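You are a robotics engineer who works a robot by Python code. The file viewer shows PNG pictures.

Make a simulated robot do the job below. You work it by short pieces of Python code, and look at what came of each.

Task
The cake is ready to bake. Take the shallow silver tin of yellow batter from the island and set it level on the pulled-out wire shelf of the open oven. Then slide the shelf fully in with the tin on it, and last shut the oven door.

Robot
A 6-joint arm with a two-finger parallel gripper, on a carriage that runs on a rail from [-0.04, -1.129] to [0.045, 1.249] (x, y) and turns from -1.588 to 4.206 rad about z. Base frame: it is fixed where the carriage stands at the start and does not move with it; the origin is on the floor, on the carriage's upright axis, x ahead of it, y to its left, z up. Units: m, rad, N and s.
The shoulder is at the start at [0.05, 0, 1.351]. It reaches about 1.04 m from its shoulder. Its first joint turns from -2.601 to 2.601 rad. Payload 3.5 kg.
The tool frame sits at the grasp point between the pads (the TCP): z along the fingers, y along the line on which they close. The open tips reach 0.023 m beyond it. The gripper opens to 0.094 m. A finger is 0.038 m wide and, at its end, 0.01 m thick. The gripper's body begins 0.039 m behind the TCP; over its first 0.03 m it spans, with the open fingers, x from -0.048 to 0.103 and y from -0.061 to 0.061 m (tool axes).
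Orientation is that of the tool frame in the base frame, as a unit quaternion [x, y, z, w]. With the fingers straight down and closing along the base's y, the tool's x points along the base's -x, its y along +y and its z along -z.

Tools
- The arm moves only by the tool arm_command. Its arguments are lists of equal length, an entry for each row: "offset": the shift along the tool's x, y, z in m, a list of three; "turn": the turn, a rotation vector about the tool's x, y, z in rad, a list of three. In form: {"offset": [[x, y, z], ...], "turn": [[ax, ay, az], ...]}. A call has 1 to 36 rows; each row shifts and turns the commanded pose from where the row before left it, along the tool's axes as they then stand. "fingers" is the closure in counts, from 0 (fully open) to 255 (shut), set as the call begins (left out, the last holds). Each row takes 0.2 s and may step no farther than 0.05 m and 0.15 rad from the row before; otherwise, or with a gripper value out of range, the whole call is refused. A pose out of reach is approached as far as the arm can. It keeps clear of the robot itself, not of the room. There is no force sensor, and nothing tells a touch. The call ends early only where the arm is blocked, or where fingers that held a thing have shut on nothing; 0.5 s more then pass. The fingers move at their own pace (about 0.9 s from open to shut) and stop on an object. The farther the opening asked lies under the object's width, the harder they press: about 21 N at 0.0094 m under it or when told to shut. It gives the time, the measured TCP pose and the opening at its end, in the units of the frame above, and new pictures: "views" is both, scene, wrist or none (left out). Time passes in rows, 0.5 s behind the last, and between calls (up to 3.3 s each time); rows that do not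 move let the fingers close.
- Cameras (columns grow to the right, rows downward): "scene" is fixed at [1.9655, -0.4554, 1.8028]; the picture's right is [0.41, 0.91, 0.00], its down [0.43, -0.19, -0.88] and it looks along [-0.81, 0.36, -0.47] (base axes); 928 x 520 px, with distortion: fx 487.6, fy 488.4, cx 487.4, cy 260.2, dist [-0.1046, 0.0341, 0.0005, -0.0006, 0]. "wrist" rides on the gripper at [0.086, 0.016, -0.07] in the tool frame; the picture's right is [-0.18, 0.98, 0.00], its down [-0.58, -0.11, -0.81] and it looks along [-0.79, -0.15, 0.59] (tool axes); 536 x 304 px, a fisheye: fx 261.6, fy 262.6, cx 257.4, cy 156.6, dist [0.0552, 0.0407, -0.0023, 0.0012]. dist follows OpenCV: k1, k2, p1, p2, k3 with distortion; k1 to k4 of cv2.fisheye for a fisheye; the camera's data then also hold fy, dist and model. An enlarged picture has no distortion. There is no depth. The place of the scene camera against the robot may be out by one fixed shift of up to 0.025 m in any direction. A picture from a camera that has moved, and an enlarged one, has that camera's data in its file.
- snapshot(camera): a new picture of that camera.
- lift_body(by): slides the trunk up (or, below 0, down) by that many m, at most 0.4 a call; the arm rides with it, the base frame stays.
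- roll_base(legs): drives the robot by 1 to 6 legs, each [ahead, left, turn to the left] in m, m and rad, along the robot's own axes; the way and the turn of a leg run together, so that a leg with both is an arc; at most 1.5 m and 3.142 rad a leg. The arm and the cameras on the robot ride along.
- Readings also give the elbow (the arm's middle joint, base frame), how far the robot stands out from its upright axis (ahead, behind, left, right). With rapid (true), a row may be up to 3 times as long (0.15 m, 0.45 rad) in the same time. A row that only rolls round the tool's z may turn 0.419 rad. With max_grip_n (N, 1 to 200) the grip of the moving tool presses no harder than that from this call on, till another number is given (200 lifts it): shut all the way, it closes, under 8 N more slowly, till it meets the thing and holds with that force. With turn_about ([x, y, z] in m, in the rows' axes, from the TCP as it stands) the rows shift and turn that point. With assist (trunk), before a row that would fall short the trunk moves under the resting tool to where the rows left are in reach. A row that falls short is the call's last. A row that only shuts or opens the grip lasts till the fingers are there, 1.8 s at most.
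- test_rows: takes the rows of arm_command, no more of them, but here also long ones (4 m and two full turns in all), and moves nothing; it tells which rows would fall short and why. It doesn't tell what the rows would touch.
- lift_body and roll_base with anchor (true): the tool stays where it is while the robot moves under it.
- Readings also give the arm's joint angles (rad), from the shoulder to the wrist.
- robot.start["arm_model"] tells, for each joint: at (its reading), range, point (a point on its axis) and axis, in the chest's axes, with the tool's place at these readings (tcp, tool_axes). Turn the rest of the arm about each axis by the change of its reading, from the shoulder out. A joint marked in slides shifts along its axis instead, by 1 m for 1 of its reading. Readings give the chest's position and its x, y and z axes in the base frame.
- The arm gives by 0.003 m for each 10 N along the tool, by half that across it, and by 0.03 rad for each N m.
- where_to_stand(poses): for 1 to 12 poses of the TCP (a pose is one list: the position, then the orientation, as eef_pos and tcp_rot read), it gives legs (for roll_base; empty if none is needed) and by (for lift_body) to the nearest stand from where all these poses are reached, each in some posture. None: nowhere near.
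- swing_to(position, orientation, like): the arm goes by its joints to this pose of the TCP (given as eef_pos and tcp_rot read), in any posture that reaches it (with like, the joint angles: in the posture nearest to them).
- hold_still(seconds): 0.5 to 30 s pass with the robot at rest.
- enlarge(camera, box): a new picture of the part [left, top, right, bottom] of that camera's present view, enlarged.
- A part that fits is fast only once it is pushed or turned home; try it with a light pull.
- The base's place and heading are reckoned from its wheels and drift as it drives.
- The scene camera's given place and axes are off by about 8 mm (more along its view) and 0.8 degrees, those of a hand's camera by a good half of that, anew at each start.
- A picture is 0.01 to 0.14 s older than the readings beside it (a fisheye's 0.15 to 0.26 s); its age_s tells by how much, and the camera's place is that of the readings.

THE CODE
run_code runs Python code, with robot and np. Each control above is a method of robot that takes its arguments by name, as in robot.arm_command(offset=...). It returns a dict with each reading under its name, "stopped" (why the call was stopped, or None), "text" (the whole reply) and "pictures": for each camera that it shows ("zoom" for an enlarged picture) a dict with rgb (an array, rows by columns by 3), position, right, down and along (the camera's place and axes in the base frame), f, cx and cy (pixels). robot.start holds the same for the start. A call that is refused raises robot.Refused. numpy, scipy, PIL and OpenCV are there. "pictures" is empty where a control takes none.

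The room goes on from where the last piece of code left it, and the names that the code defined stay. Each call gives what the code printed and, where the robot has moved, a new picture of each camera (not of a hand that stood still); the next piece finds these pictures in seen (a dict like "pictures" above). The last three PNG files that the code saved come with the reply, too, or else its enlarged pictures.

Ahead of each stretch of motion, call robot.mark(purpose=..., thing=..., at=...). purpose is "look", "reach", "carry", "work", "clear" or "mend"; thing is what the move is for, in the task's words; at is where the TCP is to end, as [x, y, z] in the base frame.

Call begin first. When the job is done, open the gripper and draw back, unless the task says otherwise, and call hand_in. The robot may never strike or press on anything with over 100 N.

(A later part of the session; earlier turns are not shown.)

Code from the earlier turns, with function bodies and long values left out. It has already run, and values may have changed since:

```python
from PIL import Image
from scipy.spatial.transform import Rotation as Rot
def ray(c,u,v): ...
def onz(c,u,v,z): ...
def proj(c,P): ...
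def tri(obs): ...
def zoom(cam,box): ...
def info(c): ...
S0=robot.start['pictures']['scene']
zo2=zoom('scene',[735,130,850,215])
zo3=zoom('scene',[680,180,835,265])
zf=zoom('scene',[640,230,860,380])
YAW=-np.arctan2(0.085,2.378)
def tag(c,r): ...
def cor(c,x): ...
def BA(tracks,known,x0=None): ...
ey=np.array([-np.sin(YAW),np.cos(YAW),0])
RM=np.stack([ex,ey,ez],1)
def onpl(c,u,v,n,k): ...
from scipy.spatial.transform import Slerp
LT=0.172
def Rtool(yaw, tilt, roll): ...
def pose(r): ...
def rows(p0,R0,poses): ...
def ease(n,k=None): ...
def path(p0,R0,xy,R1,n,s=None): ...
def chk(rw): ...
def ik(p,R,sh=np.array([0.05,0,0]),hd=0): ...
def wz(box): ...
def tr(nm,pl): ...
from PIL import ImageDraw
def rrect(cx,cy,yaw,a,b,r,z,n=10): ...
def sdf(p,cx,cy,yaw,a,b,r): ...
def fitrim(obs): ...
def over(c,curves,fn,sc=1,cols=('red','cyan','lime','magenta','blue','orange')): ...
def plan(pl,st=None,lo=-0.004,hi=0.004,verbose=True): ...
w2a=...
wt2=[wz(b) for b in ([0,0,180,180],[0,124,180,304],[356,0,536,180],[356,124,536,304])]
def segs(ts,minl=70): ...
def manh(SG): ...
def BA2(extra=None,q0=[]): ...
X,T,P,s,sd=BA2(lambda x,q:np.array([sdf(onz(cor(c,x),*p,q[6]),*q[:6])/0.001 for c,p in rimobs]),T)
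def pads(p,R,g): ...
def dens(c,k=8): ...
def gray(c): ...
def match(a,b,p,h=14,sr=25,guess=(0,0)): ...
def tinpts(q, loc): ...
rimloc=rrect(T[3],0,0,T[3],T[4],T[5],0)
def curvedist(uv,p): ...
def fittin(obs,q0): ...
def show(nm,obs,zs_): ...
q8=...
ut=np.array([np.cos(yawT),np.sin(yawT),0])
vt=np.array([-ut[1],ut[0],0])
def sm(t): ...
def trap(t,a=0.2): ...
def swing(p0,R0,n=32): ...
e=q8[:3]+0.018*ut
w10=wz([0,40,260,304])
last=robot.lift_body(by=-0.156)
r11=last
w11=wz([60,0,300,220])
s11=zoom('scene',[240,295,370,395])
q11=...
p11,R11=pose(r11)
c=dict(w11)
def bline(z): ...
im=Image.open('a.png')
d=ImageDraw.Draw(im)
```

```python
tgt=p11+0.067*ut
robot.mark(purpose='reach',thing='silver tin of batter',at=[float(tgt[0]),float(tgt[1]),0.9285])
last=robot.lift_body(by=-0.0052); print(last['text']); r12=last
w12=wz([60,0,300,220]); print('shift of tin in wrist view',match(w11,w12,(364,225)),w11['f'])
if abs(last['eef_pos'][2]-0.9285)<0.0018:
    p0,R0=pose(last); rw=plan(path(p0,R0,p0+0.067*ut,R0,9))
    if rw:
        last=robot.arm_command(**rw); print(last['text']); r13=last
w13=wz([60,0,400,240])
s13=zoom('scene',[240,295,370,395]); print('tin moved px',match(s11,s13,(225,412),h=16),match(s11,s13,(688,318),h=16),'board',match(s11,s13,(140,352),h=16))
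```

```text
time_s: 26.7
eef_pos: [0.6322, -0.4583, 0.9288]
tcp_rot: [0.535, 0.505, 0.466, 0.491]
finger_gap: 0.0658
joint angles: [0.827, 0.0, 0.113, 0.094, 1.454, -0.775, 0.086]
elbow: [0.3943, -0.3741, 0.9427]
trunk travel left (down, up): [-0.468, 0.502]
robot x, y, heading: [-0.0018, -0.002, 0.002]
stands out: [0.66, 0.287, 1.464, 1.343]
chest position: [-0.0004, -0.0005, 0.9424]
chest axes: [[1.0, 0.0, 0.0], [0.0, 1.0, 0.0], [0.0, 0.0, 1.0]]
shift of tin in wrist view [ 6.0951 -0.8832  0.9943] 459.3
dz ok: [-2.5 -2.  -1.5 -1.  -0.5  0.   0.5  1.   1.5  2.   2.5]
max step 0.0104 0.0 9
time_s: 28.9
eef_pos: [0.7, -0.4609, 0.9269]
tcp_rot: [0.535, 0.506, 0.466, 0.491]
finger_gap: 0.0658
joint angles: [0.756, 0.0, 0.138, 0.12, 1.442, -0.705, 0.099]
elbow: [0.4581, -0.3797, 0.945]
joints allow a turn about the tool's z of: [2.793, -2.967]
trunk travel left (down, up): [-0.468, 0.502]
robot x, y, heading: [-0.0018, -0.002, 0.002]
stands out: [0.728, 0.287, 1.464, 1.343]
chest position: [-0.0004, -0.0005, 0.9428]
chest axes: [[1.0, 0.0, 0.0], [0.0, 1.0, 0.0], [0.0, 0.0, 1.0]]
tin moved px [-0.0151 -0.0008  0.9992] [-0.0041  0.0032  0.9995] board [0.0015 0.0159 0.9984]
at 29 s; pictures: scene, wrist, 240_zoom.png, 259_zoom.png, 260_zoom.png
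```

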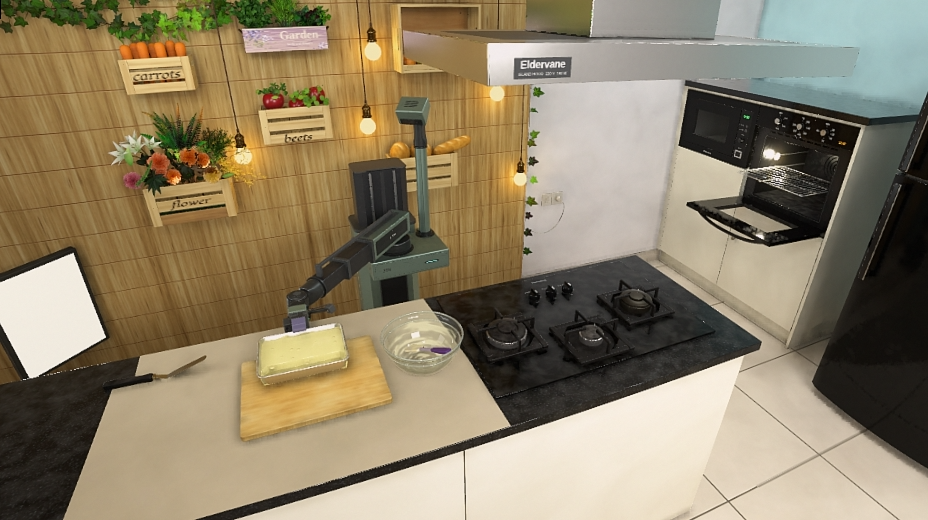

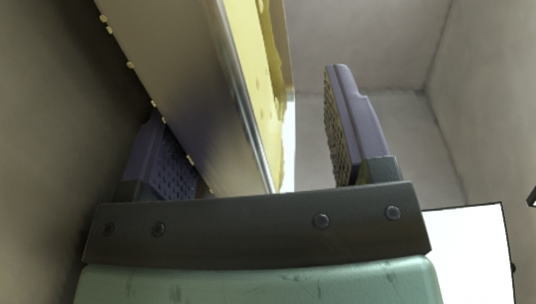

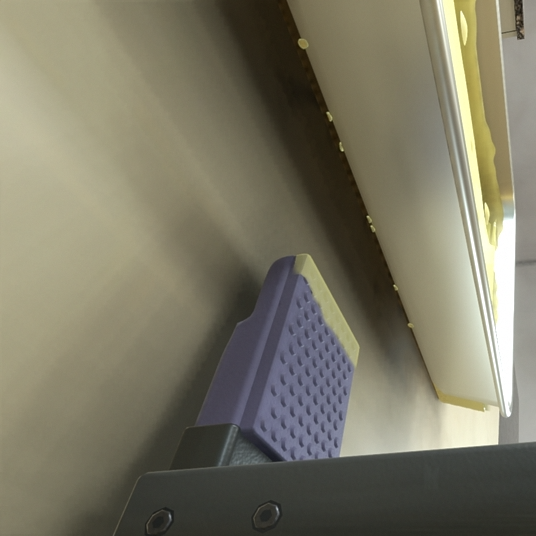

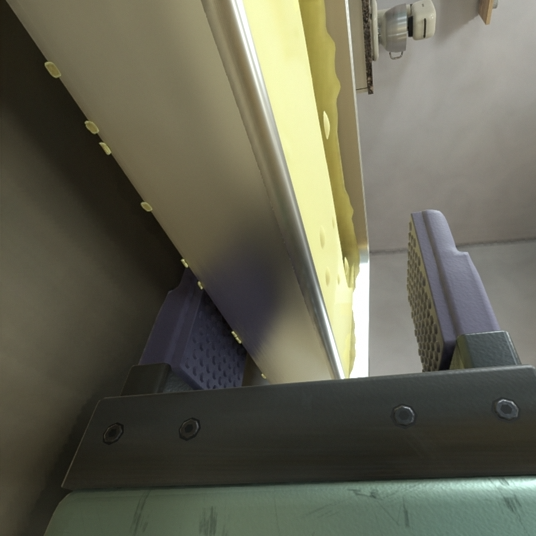

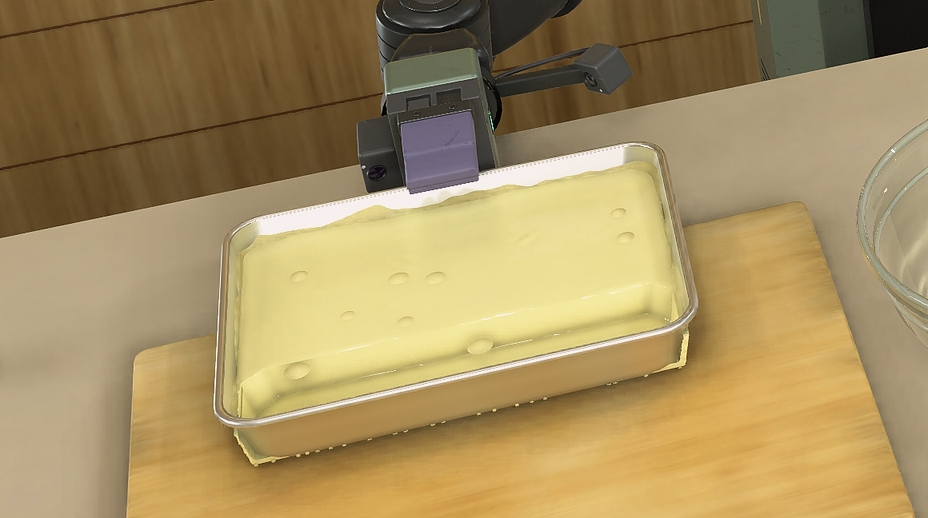

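```python
def pitch_about_wrist(p0,R0,axis,ang,n):
    w=p0-LT*R0.apply([0,0,1]); out=[]
    for t in ease(n):
        R=Rot.from_rotvec(axis*ang*t)*R0; out.append((w+LT*R.apply([0,0,1]),R))
    return out
last=robot.arm_command(offset=[[0,0,0]],turn=[[0,0,0]],fingers=255,views='none'); print(last['text']); r14=last
s14=zoom('scene',[240,295,370,395]); w14=wz([60,0,400,240])
if 0.03<last['finger_gap']<0.046:
    rw=plan(pitch_about_wrist(*pose(last),vt,-np.radians(4.0),5))
    if rw:
        robot.mark(purpose='carry',thing='silver tin of batter',at=[0.70,-0.461,0.94])
        last=robot.arm_command(**rw); print(last['text']); r15=last
s15=zoom('scene',[240,295,370,395]); w15=wz([60,0,400,240])
Image.fromarray(np.vstack([s14['rgb'],s15['rgb']])).save('a.png');Image.fromarray(np.hstack([w14['rgb'],w15['rgb']])).save('b.png')
```

```text
time_s: 30.1
eef_pos: [0.6998, -0.4611, 0.9268]
tcp_rot: [0.535, 0.506, 0.465, 0.491]
finger_gap: 0.0377
joint angles: [0.757, 0.0, 0.138, 0.12, 1.442, -0.707, 0.098]
elbow: [0.4581, -0.3797, 0.945]
joints allow a turn about the tool's z of: [2.793, -2.967]
trunk travel left (down, up): [-0.468, 0.502]
robot x, y, heading: [-0.0018, -0.002, 0.002]
stands out: [0.726, 0.287, 1.464, 1.343]
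chest position: [-0.0002, -0.0006, 0.9428]
chest axes: [[1.0, 0.0, -0.0002], [0.0, 1.0, 0.0002], [0.0002, -0.0002, 1.0]]
dz ok: [-4.  -3.5 -3.  -2.5 -2.  -1.5 -1.  -0.5  0.   0.5  1.   1.5  2.   2.5]
max step 0.0028 0.016 5
time_s: 31.8
eef_pos: [0.7016, -0.4609, 0.9369]
tcp_rot: [0.518, 0.491, 0.482, 0.508]
finger_gap: 0.0379
joint angles: [0.756, 0.0, 0.138, 0.12, 1.543, -0.702, 0.023]
elbow: [0.4565, -0.3823, 0.9394]
joints allow a turn about the tool's z of: [2.967, -2.967]
trunk travel left (down, up): [-0.468, 0.502]
robot x, y, heading: [-0.0018, -0.002, 0.002]
stands out: [0.726, 0.287, 1.464, 1.343]
chest position: [0.0003, -0.0006, 0.941]
chest axes: [[1.0, 0.0, -0.0006], [0.0, 1.0, 0.0004], [0.0006, -0.0004, 1.0]]
at 33 s; pictures: scene, wrist, a.png, b.png
```

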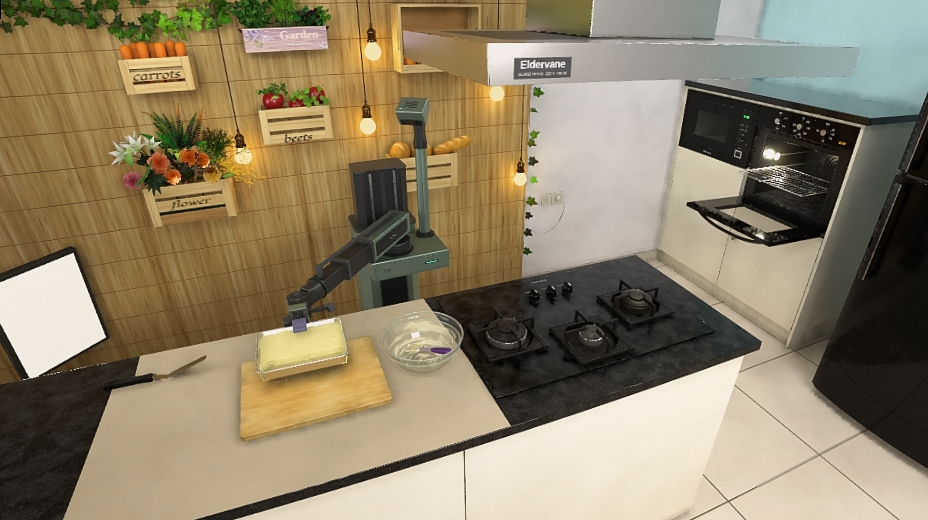

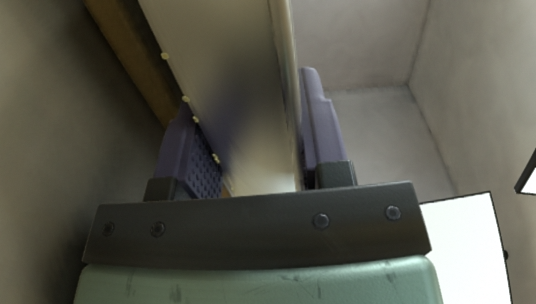

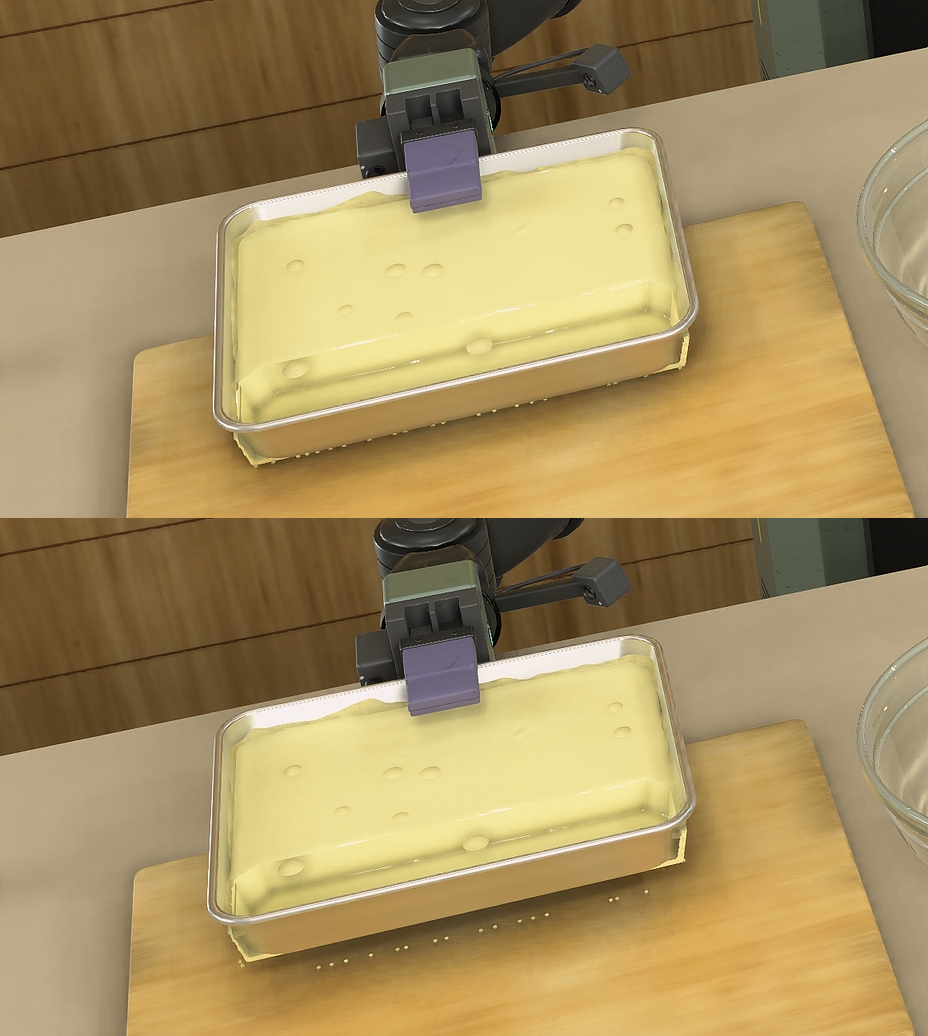

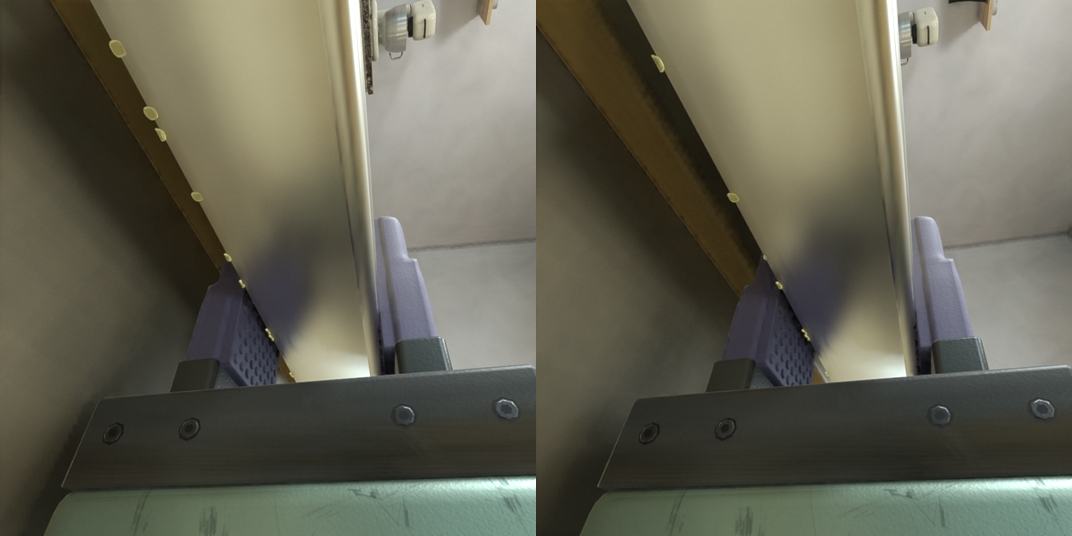

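```python
print('hand pitch up',np.degrees(np.arcsin(pose(last)[1].apply([0,0,1])[2])),'roll',np.degrees(np.arcsin(pose(last)[1].apply([1,0,0])[2])))
# rim corners tracked from the flat pose
cpts=[(232,228),(655,150),(690,318),(222,415)]
P0=[onz(cor(s13,X),*p,0.9346) for p in cpts]
def track_tin(sn,g):
    uv=[np.array(p)+match(s13,sn,p,h=12,sr=14,guess=g)[:2] for p in cpts]
    for Pp,u_ in zip(P0,uv): print(np.round(onpl(cor(sn,X),*u_,ut,Pp@ut+0.003)-Pp,4))
track_tin(s15,(-4,-18))
q15=fittin([(s15,p) for p in [(320,172),(560,129),(680,210),(689,295),(560,341),(330,389),(212,360),(218,240)]]+[(w15,p) for p in [(339,5),(360,200),(372,360)]],q11+[0,0,0.02,0,0,0])
zo4=zoom('scene',[740,155,790,190]); zo5=zoom('scene',[785,172,835,207]); zo6=zoom('scene',[800,135,850,170]); zo7=zoom('scene',[745,120,795,155])
Image.fromarray(np.vstack([np.hstack([zo7['rgb'],zo6['rgb']]),np.hstack([zo4['rgb'],zo5['rgb']])])).save('a.png')
print('cab corner',onz(cor(zf,X),586,405,0)@RM, 'plinth',onz(cor(zf,X),580,388,0)@RM,onz(cor(zf,X),133,102,0)@RM,'wrist',onz(cor(wt2[3],X),245,266,0)@RM, tri([(cor(zf,X),133,102),(cor(wt2[3],X),245,266)]))
```

```text
hand pitch up -1.0898851577194935 roll 0.028424591694695134
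[ 0.003  -0.0004  0.0191]
[0.003  0.0001 0.0201]
[0.003  0.0003 0.0169]
[0.003  0.0002 0.0159]
[ 0.6834 -0.4577  0.9564] [-4.4039  3.558  -0.2081] [ 1.2  0.6  3.5 -1.5  0.7  1.   0.2  1.9 -1.9  2.7  0.6]
cab corner [0.6074 2.22   0.    ] plinth [0.5683 2.2548 0.    ] [-0.6471  2.2556  0.    ] wrist [-0.6786  2.2668  0.    ] (array([-0.61  ,  2.3221, -0.0218]), [0.0077, 0.0077])
at 33 s; pictures: a.png
```

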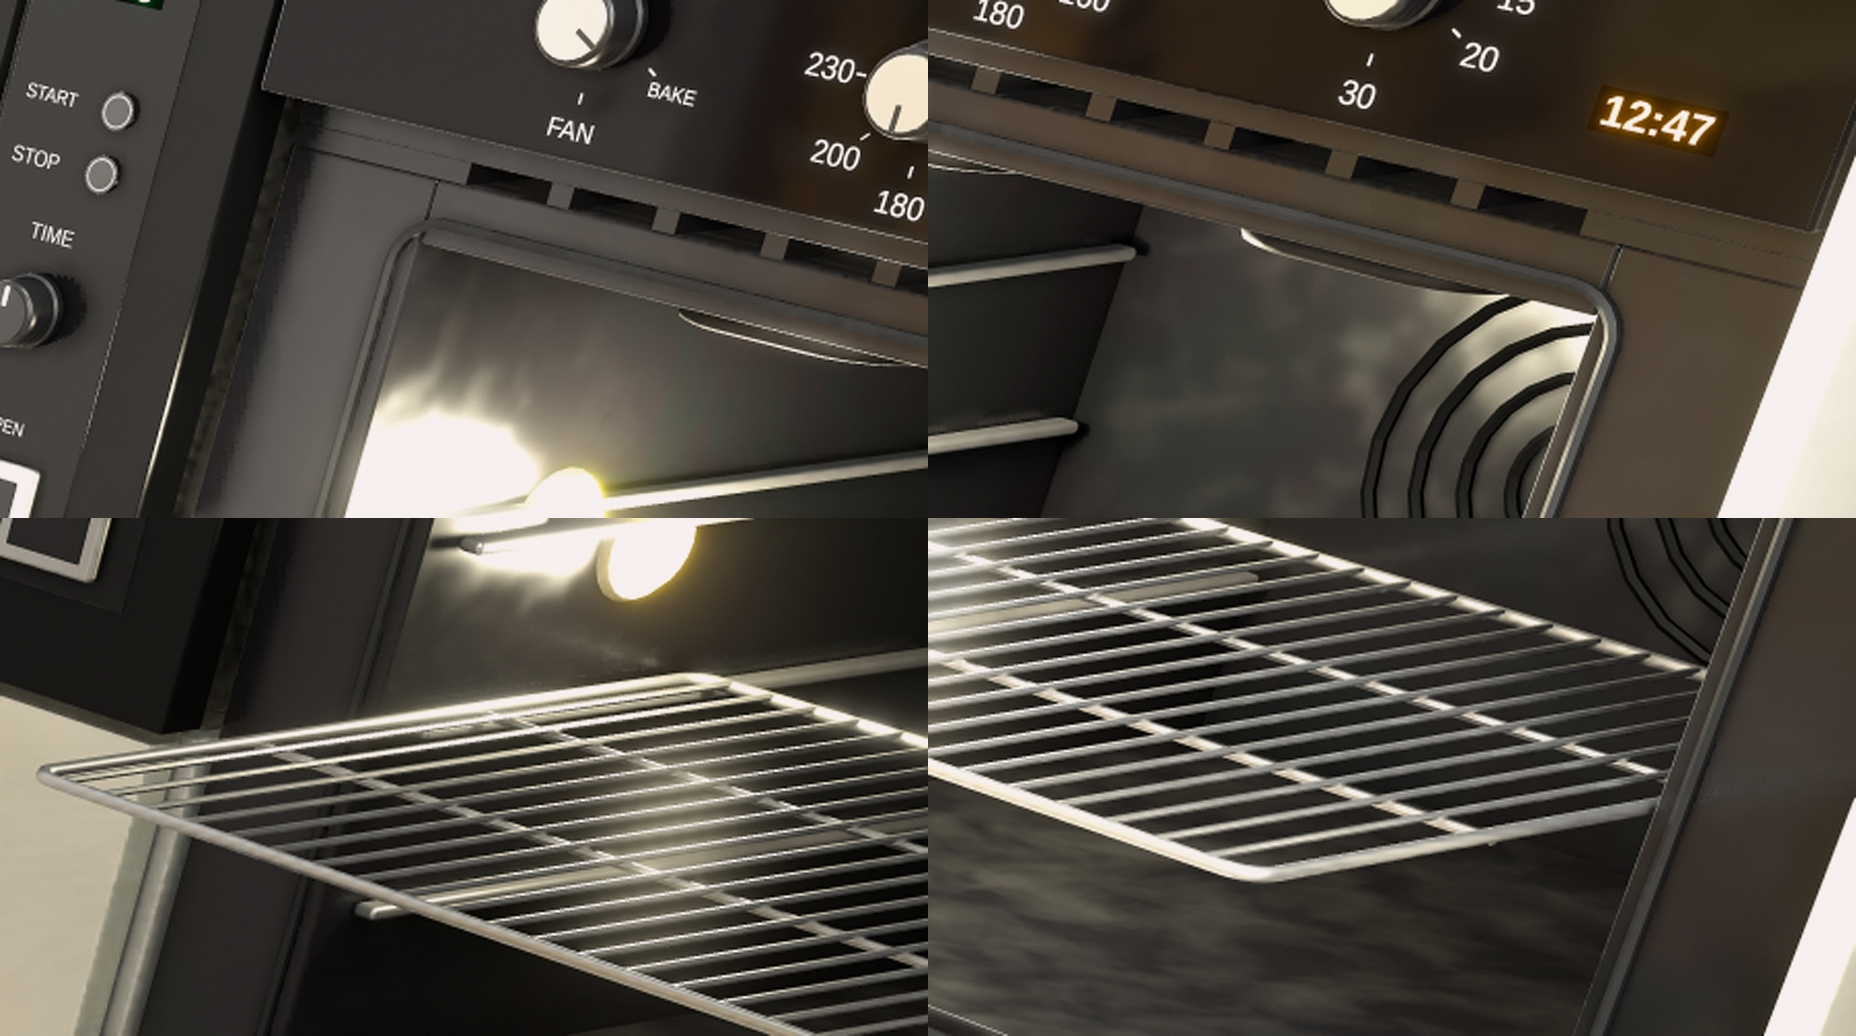

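```python
for yf in (2.22,2.24):
    TL=onpl(cor(zo7,X),422,236,ey,yf)@RM; TR=onpl(cor(zo6,X),672,305,ey,yf)@RM
    print('yf',yf,'TL',TL,'TR',TR,'BL',onpl(cor(zo2,X),205,395,ey,yf)@RM,'mid',(TL[0]+TR[0])/2)
for z in (0.97,0.98,0.99,1.0,1.01):
    a,b,c=[onz(cor(c_,X),*p,z)@RM for c_,p in [(zo4,(36,254)),(zo4,(708,158)),(zo5,(332,360))]]
    print(z,a[:2],b[:2],c[:2],(a[0]+c[0])/2)
for z in (0.76,0.78,0.80):
    print('door',z,[(onz(cor(zo3,X),*p,z)@RM)[:2] for p in [(42,154),(527,377),(362,115),(862,318)]])
print('island corner',onz(cor(zf,X),494,379,0.881)@RM,onz(cor(zf,X),57,86,0.881)@RM)
print('fridge foot',onz(cor(S0,X),813,385,0)@RM)
print('bowl rim',[ (z,(onz(cor(S0,X),380,338,z)@RM)[:2],(onz(cor(S0,X),463,333,z)@RM)[:2],(onz(cor(w2a,X),297,450,z)@RM)[:2],(onz(cor(S0,X),425,363,z)@RM)[:2]) for z in (0.96,0.98,1.0)])
```

```text
yf 2.22 TL [0.0759 2.22   1.1813] TR [0.5243 2.22   1.1831] BL [0.0757 2.22   0.8167] mid 0.3001266379628208
yf 2.24 TL [0.0611 2.24   1.1766] TR [0.5129 2.24   1.1783] BL [0.0609 2.24   0.8091] mid 0.2869928942881898
0.97 [0.0507 2.0592] [0.0521 2.4552] [0.4927 2.0581] 0.271734354992552
0.98 [0.0742 2.0299] [0.0756 2.4211] [0.5109 2.0288] 0.2925735705290629
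0.99 [0.0977 2.0007] [0.0991 2.3871] [0.5291 1.9995] 0.31341278606557366
1.0 [0.1212 1.9714] [0.1225 2.3531] [0.5473 1.9703] 0.3342520016020842
1.01 [0.1447 1.9421] [0.146 2.319] [0.5655 1.941 ] 0.355091217138595
door 0.76 [array([-0.0717,  1.8287]), array([0.5426, 1.8296]), array([-0.0352,  2.269 ]), array([0.5675, 2.2516])]
door 0.78 [array([-0.0319,  1.7864]), array([0.5707, 1.7872]), array([0.004 , 2.2182]), array([0.5951, 2.2011])]
door 0.8 [array([0.008 , 1.7441]), array([0.5987, 1.7448]), array([0.0432, 2.1674]), array([0.6227, 2.1507])]
island corner [1.2307 0.9043 0.881 ] [0.5782 0.9072 0.881 ]
fridge foot [0.8973 2.0707 0.    ]
bowl rim [(0.96, array([ 0.858 , -0.2227]), array([0.9226, 0.0059]), array([ 1.0467, -0.1117]), array([ 1.0109, -0.134 ])), (0.98, array([ 0.8853, -0.2264]), array([ 0.9483, -0.0032]), array([ 1.0277, -0.1399]), array([ 1.0345, -0.1398])), (1.0, array([ 0.9125, -0.2301]), array([ 0.974 , -0.0123]), array([ 1.0087, -0.1682]), array([ 1.0581, -0.1455]))]
at 33 s; pictures: none, as the robot has not moved
```

```python
print('spatula',tri([(cor(w2a,X),331,492),(cor(S0,X),450,351)]))
dest=RM@np.array([0.29,2.01,1.005])
robot.mark(purpose='carry',thing='silver tin of batter',at=dest.tolist())
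last=robot.lift_body(by=0.125); print(last['text']); r16=last
w16=wz([60,0,400,240])
def carry_swing(p0,R0,n=36):
    sh=np.array([0.05,0,0]); w0=p0-LT*R0.apply([0,0,1]); d0=w0-sh
    R1=Rot.from_rotvec([0,0,np.pi/2+YAW+0.066])*Rot.from_rotvec(-vt*np.radians(2.0))*R0
    w1=RM@np.array([0.29,0.68,0])-LT*R1.apply([0,0,1]); d1=w1-sh
    a0,a1=np.arctan2(d0[1],d0[0]),np.arctan2(d1[1],d1[0]); ra,rb=np.hypot(*d0[:2]),np.hypot(*d1[:2])
    sl=Slerp([0,1],Rot.concatenate([R0,R1])); out=[]
    for t in ease(n,7):
        t=min(t,1.0); a=a0+(a1-a0)*t; r=ra+(rb-ra)*t-0.10*np.sin(np.pi*t); R=sl(t)
        out.append((np.array([sh[0]+r*np.cos(a),r*np.sin(a),w0[2]])+LT*R.apply([0,0,1]),R))
    return out
if abs(last['finger_gap']-0.0379)<0.001:
    pl=carry_swing(*pose(last)); rw=plan(pl); print(ik(*pl[-1]))
    if rw:
        last=robot.arm_command(**rw); print(last['text']); r17=last
w17=wz([60,0,400,240])
Image.fromarray(np.hstack([w15['rgb'],w16['rgb'],w17['rgb']])).save('a.png')
uv=proj(cor(S0,X),np.array(last['eef_pos']))[0]; s17=zoom('scene',[uv[0]-50,uv[1]-45,uv[0]+80,uv[1]+45]); Image.fromarray(s17['rgb']).save('b.png')
```

```text
spatula (array([ 1.0085, -0.0999,  0.9791]), [0.0008, 0.0008])
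time_s: 34.9
eef_pos: [0.7017, -0.4615, 1.0622]
tcp_rot: [0.516, 0.489, 0.483, 0.51]
finger_gap: 0.0379
joint angles: [0.756, 0.0, 0.138, 0.12, 1.552, -0.7, 0.014]
elbow: [0.4541, -0.3835, 1.0642]
trunk travel left (down, up): [-0.593, 0.377]
robot x, y, heading: [-0.0018, -0.002, 0.002]
stands out: [0.726, 0.287, 1.464, 1.343]
chest position: [0.0008, -0.0012, 1.0635]
chest axes: [[1.0, 0.0, -0.0007], [0.0, 1.0, 0.0004], [0.0007, -0.0004, 1.0]]
dz ok: []
would fall short: row 14 (row 14: the arm can't take that pose from this posture; short by 0.012 m and 0.017 rad; no clear posture reaches the last pose from here; with assist the robot looks for a place from which the rows are in reach)
[-1.089   0.5612  1.6226 -0.4585 -0.047   1.0643]
at 35 s; pictures: scene, wrist, a.png, b.png
```

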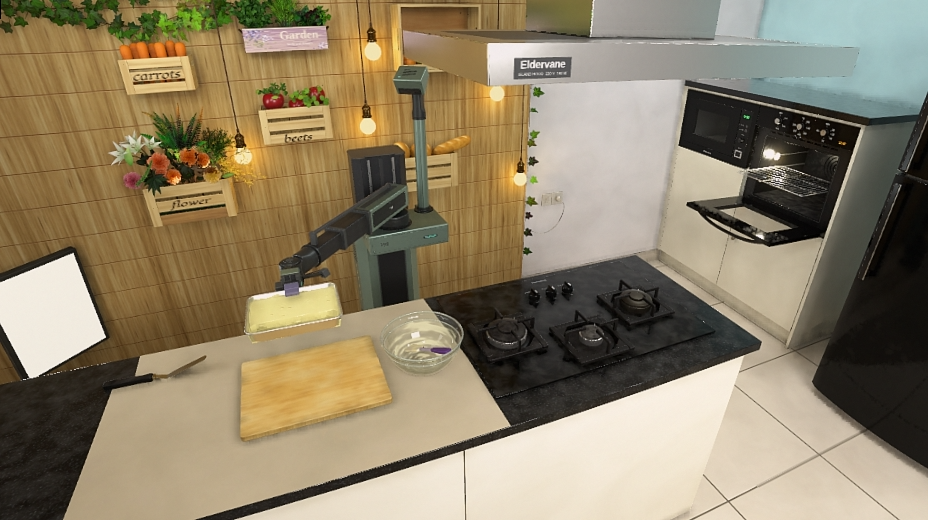

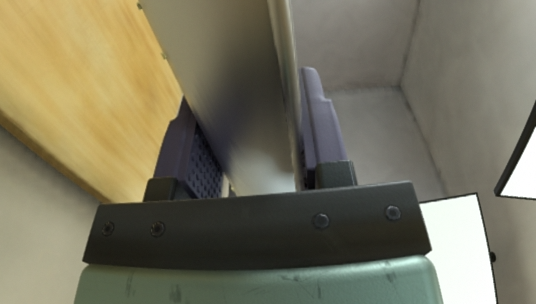

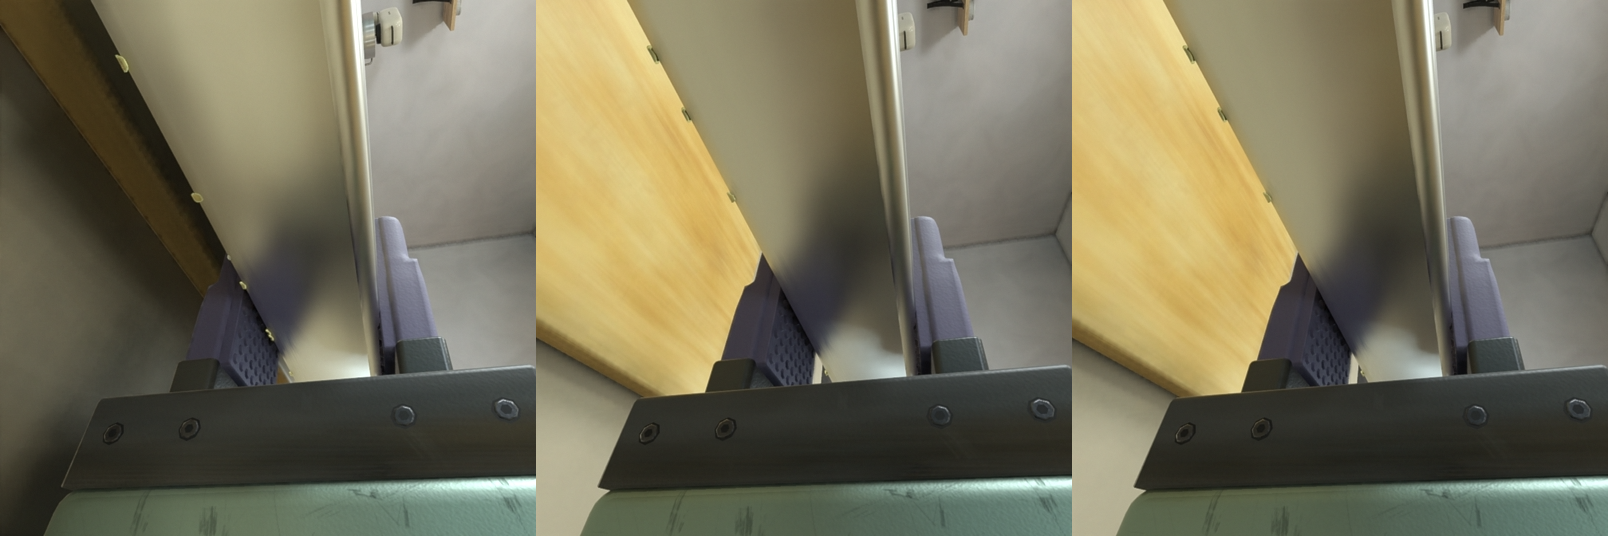

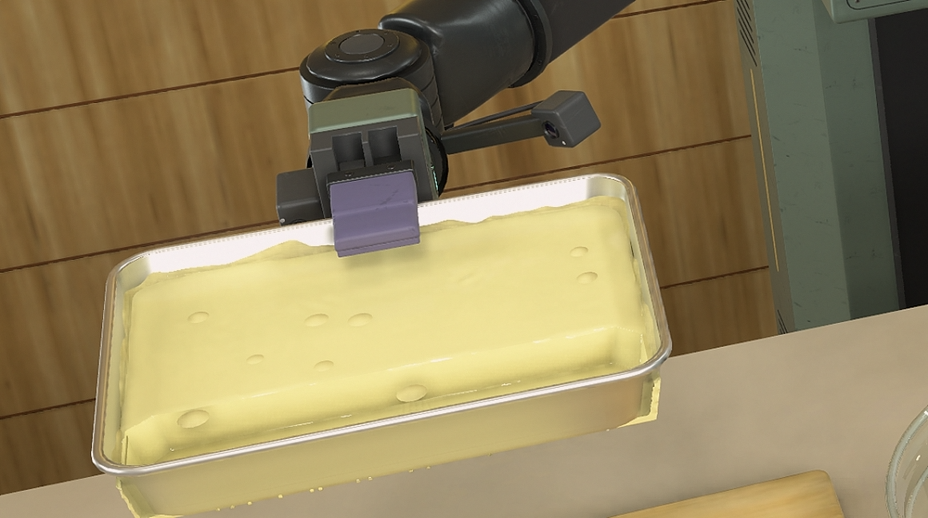

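```python
import time,re
def okrows(rw): return robot.test_rows(**rw)['text'].startswith('every')
t0=time.time(); p0,R0=pose(last); pl=carry_swing(p0,R0)
for dz in np.arange(-0.008,0.0081,0.001):
    t=robot.test_rows(**rows(p0,R0,[(p+[0,0,dz],R) for p,R in pl]))['text']; print(round(dz*1000),t.split('(')[0])
print(time.time()-t0)
q=last['joint angles']
Rfk=Rot.from_rotvec([0,0,-q[0]])*Rot.from_rotvec([q[4],0,0])*Rot.from_rotvec([0,-(q[5]+np.pi/2),0])*Rot.from_quat([0,1,0,0])*Rot.from_rotvec([0,0,q[6]])
print((Rfk*R0.inv()).as_rotvec())
```

```text
-8 would fall short: row 1, 16 
-7 would fall short: row 1, 16 
-6 would fall short: row 1, 16 
-5 would fall short: row 1, 16 
-4 would fall short: row 1, 16 
-3 would fall short: row 5, 14 
-2 would fall short: row 25 
-1 would fall short: row 16 
0 would fall short: row 14 
1 would fall short: row 14 
2 would fall short: row 13, 25 
3 would fall short: row 2, 16, 33 
4 would fall short: row 1, 14 
5 would fall short: row 1, 14 
6 would fall short: row 1, 16 
7 would fall short: row 1, 16 
8 would fall short: row 1, 16 
4.838634967803955
[-0.      0.0001 -0.002 ]
at 35 s; pictures: scene, wrist
```

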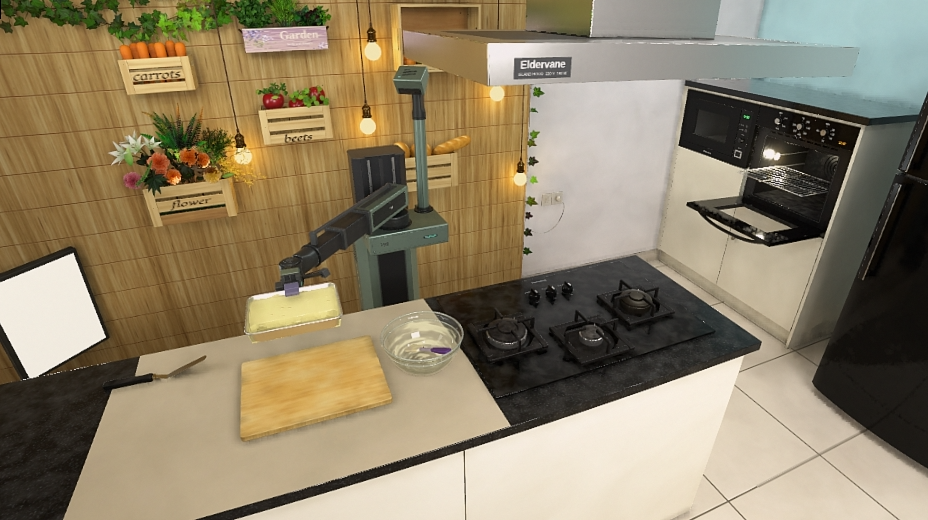

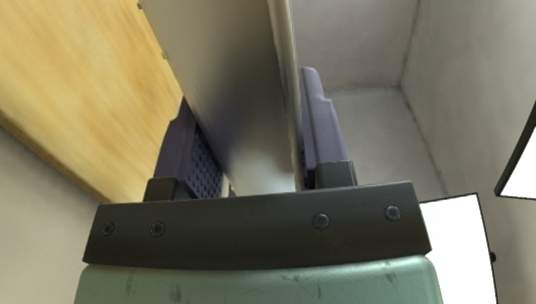

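```python
def tilted(gen,tx,ty,dz):
    p0,R0=pose(last); R0=Rot.from_rotvec([tx,ty,0])*R0
    return rows(p0,R0,[(p+[0,0,dz],R) for p,R in gen(p0,R0)])
res={}
for tx in (0,0.002,0.004,0.006,0.008):
    line=''
    for ty in (-0.009,-0.006,-0.003,0,0.003,0.006,0.009):
        o=[okrows(tilted(carry_swing,tx,ty,dz)) for dz in (-0.002,-0.001,0,0.001,0.002)]; res[tx,ty]=o
        line+=' '+''.join('#' if a else '.' for a in o)
    print(tx,line)
```

```text
0  ..... ..... ..... ..... #.... #.... #....
0.002  .#... .#... .#... .#... .#... ##... .#...
0.004  .##.. .##.. .##.. .##.. .##.. ..... .....
0.006  ..##. ..##. ...#. ...#. ...#. ..... .....
0.008  ....# ..... ..... ....# ..... ..... .....
at 35 s; pictures: scene, wrist
```

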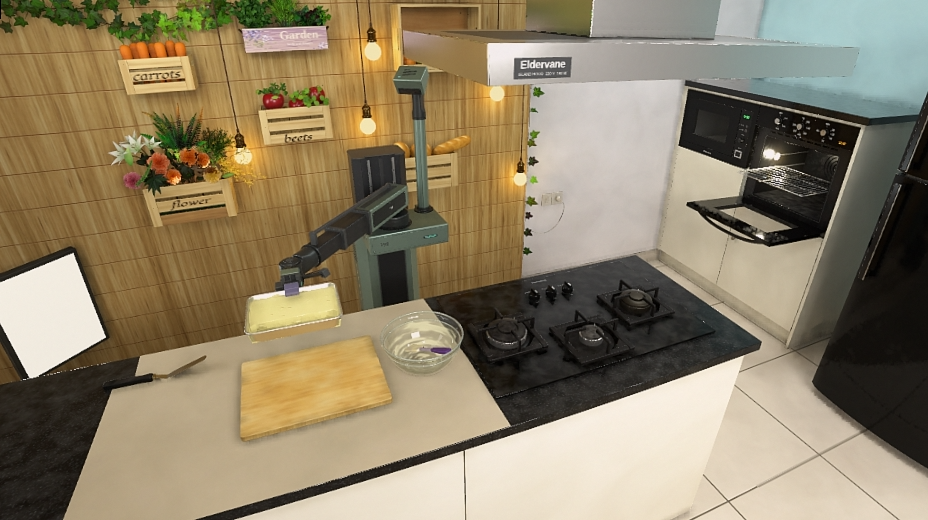

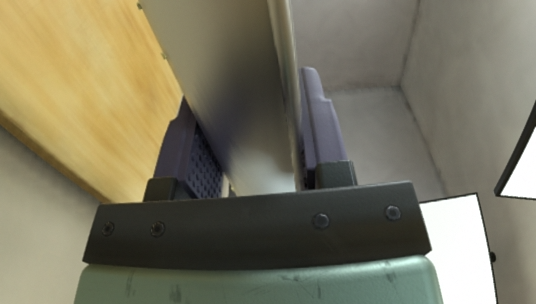

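```python
best=None; dzs=np.arange(-0.002,0.0016,0.00025)
for tx,ty in [(0.003,-0.003),(0.004,-0.003),(0.005,-0.003),(0.004,-0.007),(0.004,0.0),(0.003,0.001),(0.005,-0.008)]:
    o=np.array([okrows(tilted(carry_swing,tx,ty,dz)) for dz in dzs]); print(tx,ty,''.join('#' if a else '.' for a in o))
    if o.any() and (best is None or o.sum()>best[0]): best=(o.sum(),tx,ty,float(np.median(dzs[o])))
print(best); rw=tilted(carry_swing,*best[1:]); print(np.linalg.norm(rw['offset'],axis=1).max())
robot.mark(purpose='carry',thing='silver tin of batter',at=dest.tolist())
last=robot.arm_command(**rw); print(last['text']); r17=last
w17=wz([60,0,400,240])
Image.fromarray(np.hstack([w16['rgb'],w17['rgb']])).save('a.png')
uv=proj(cor(S0,X),np.array(last['eef_pos']))[0]; s17=zoom('scene',[uv[0]-50,uv[1]-45,uv[0]+80,uv[1]+45]); Image.fromarray(s17['rgb']).save('b.png')
```

```text
0.003 -0.003 ..######.......
0.004 -0.003 ...########....
0.005 -0.003 ....#########..
0.004 -0.007 ...#######.....
0.004 0.0 ..########.....
0.003 0.001 .######........
0.005 -0.008 ....#########..
(np.int64(9), 0.005, -0.003, 0.0)
0.04873805361376202
time_s: 37.6
eef_pos: [0.7491, -0.2611, 1.0619]
tcp_rot: [0.464, 0.542, 0.533, 0.455]
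finger_gap: 0.0379
joint angles: [0.499, 0.0, 0.11, 0.093, 1.545, -0.654, 0.023]
elbow: [0.4912, -0.2406, 1.0646]
out of reach, approached as far as the arm can: row 8 (row 8: the arm can't take that pose from this posture; short by 0.036 m and 0.035 rad)
joints allow a turn about the tool's z of: [2.967, -2.967]
trunk travel left (down, up): [-0.593, 0.377]
robot x, y, heading: [-0.0018, -0.002, 0.002]
stands out: [0.776, 0.287, 1.464, 1.343]
chest position: [0.0008, -0.001, 1.0635]
chest axes: [[1.0, 0.0, -0.0007], [0.0, 1.0, 0.0002], [0.0007, -0.0002, 1.0]]
at 39 s; pictures: scene, wrist, a.png, b.png
```

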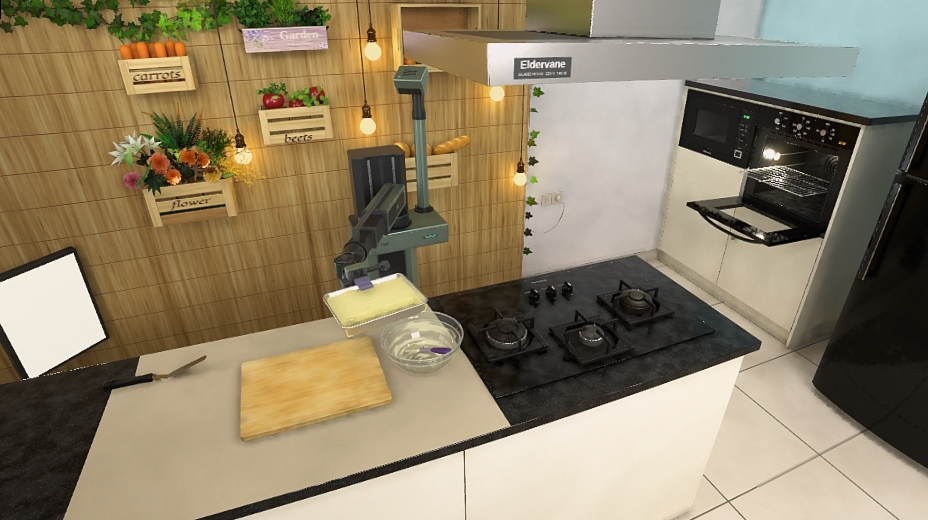

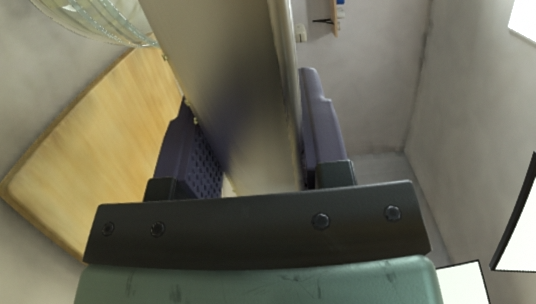

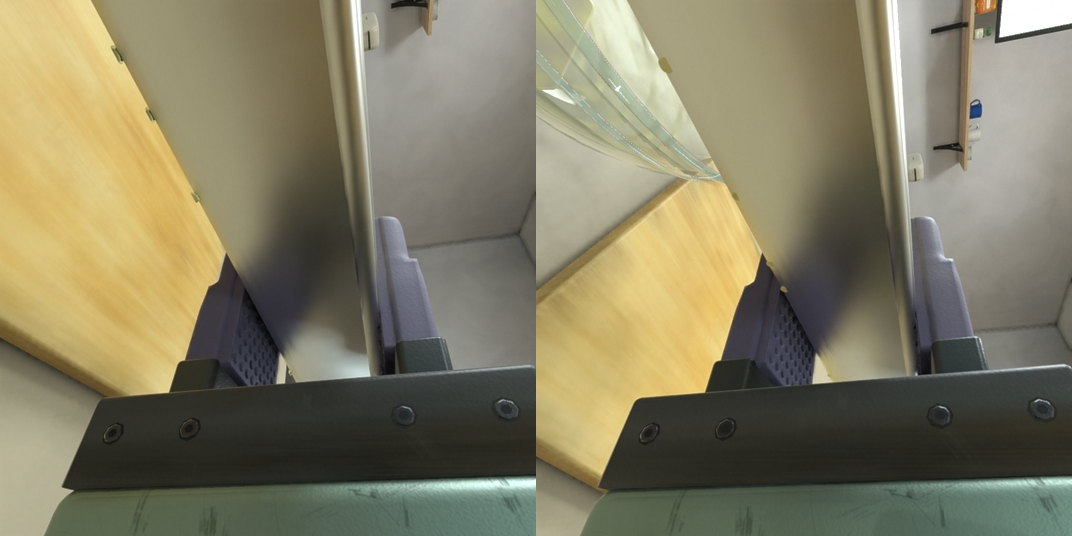

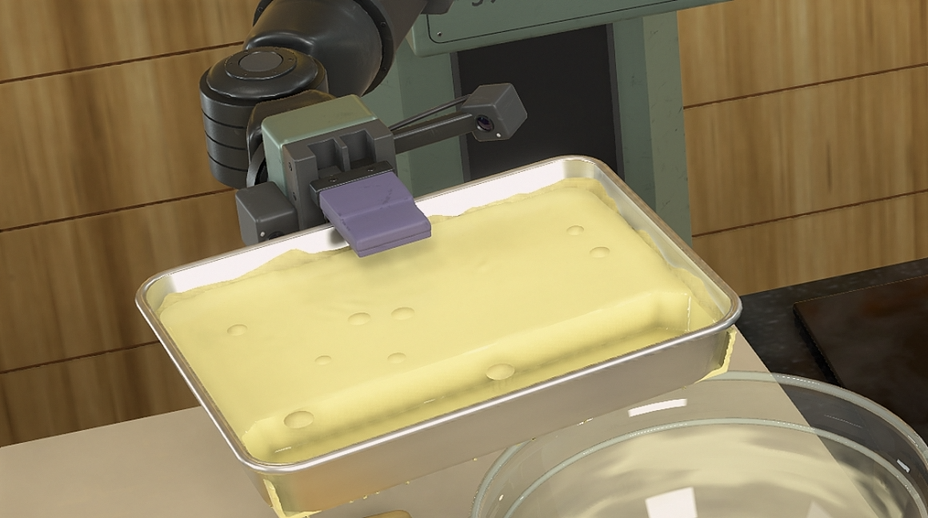

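```python
p0,R0=pose(last); zt=R0.apply([0,0,1]); turn=np.pi/2+YAW+0.006-np.arctan2(zt[1],zt[0]); print(turn)
print('TCP after',(Rot.from_rotvec([0,0,turn]).apply(p0)+1.245*ey)@RM)
robot.mark(purpose='carry',thing='silver tin of batter',at=dest.tolist())
last=robot.roll_base(legs=[[0.047,1.245,float(turn)]]); print(last['text']); r18=last
w18=wz([60,0,400,240])
Image.fromarray(np.hstack([w17['rgb'],w18['rgb']])).save('a.png')
s18=zoom('scene',[670,120,860,260]); Image.fromarray(s18['rgb']).save('b.png')
```

```text
1.3849032754169648
TCP after [0.3702 1.9466 1.0619]
time_s: 45.4
eef_pos: [0.4276, 1.5838, 1.0629]
tcp_rot: [0.013, 0.712, 0.702, 0.007]
finger_gap: 0.0379
joint angles: [0.499, 0.0, 0.11, 0.093, 1.546, -0.654, 0.026]
elbow: [0.358, 1.3332, 1.0664]
trunk travel left (down, up): [-0.591, 0.379]
robot x, y, heading: [0.0329, 0.8979, 1.384]
stands out: [0.775, 2.229, 0.234, 0.454]
chest position: [0.0326, 0.8956, 1.0662]
chest axes: [[0.1844, 0.9829, -0.0006], [-0.9829, 0.1844, 0.0002], [0.0003, 0.0006, 1.0]]
cut short: leg 1
at 45 s; pictures: scene, wrist, a.png, b.png
```

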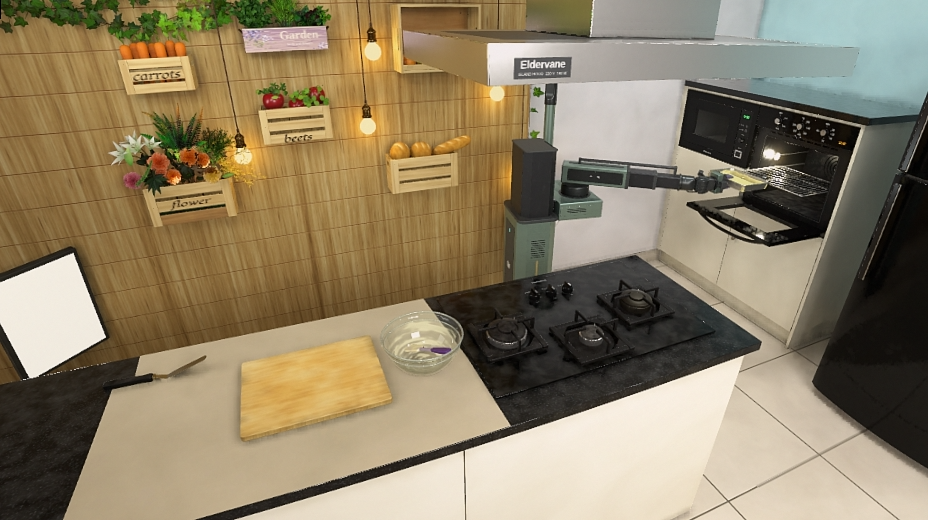

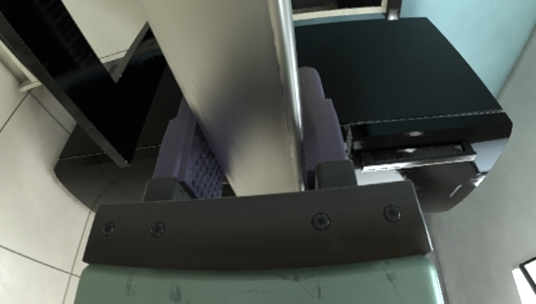

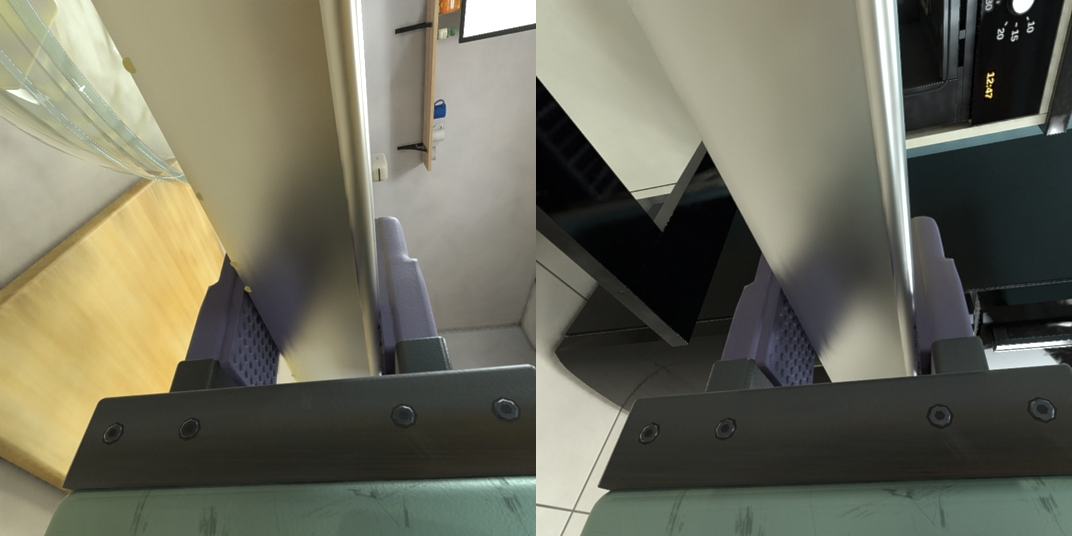

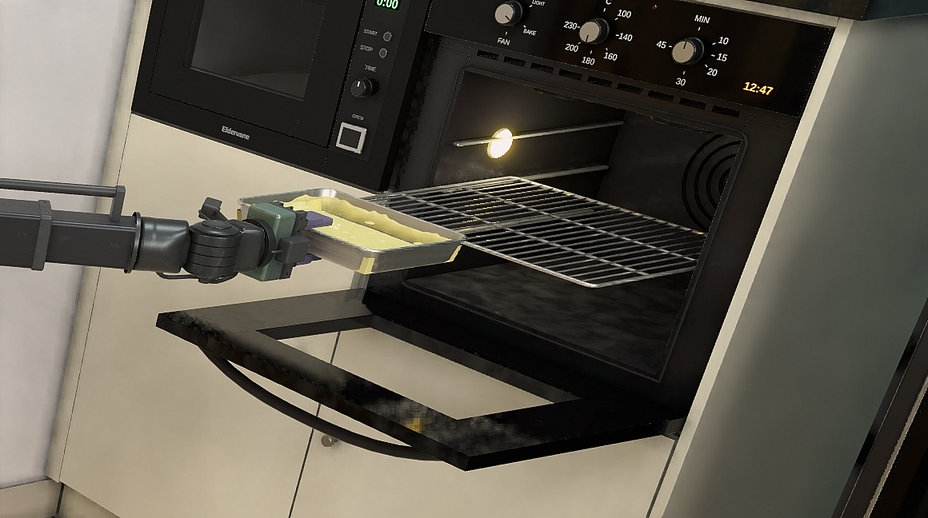

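```python
w18p=wz([285,0,400,45]); w18d=wz([20,30,190,190]); 
s18g=zoom('scene',[695,160,775,200]); s18p=zoom('scene',[805,115,865,160])
Image.fromarray(np.hstack([w18p['rgb'],w18d['rgb']])).resize((2144,1072),Image.LANCZOS).save('a.png')
p18,R18=pose(r18); p15,R15=pose(r15)
rim_tool=R15.inv().apply(tinpts(q15-[0,0,0,np.radians(-0.8),np.radians(1.3),0],rimloc)-p15)
over(s18g,pads(p18,R18,0.058)+[p18+R18.apply(rim_tool)],'b.png',2)
Image.fromarray(s18p['rgb']).save('c.png')
wt18=[wz(b) for b in ([0,0,180,180],[0,124,180,304],[356,0,536,180],[356,124,536,304],[290,0,470,180])]
print(manh(segs(wt18)))
```

```text
(array([ 0.0041, -0.0067, -0.0017]), [31, 15, 37], np.float64(0.0041276391746039014))
at 45 s; pictures: b.png, c.png
```

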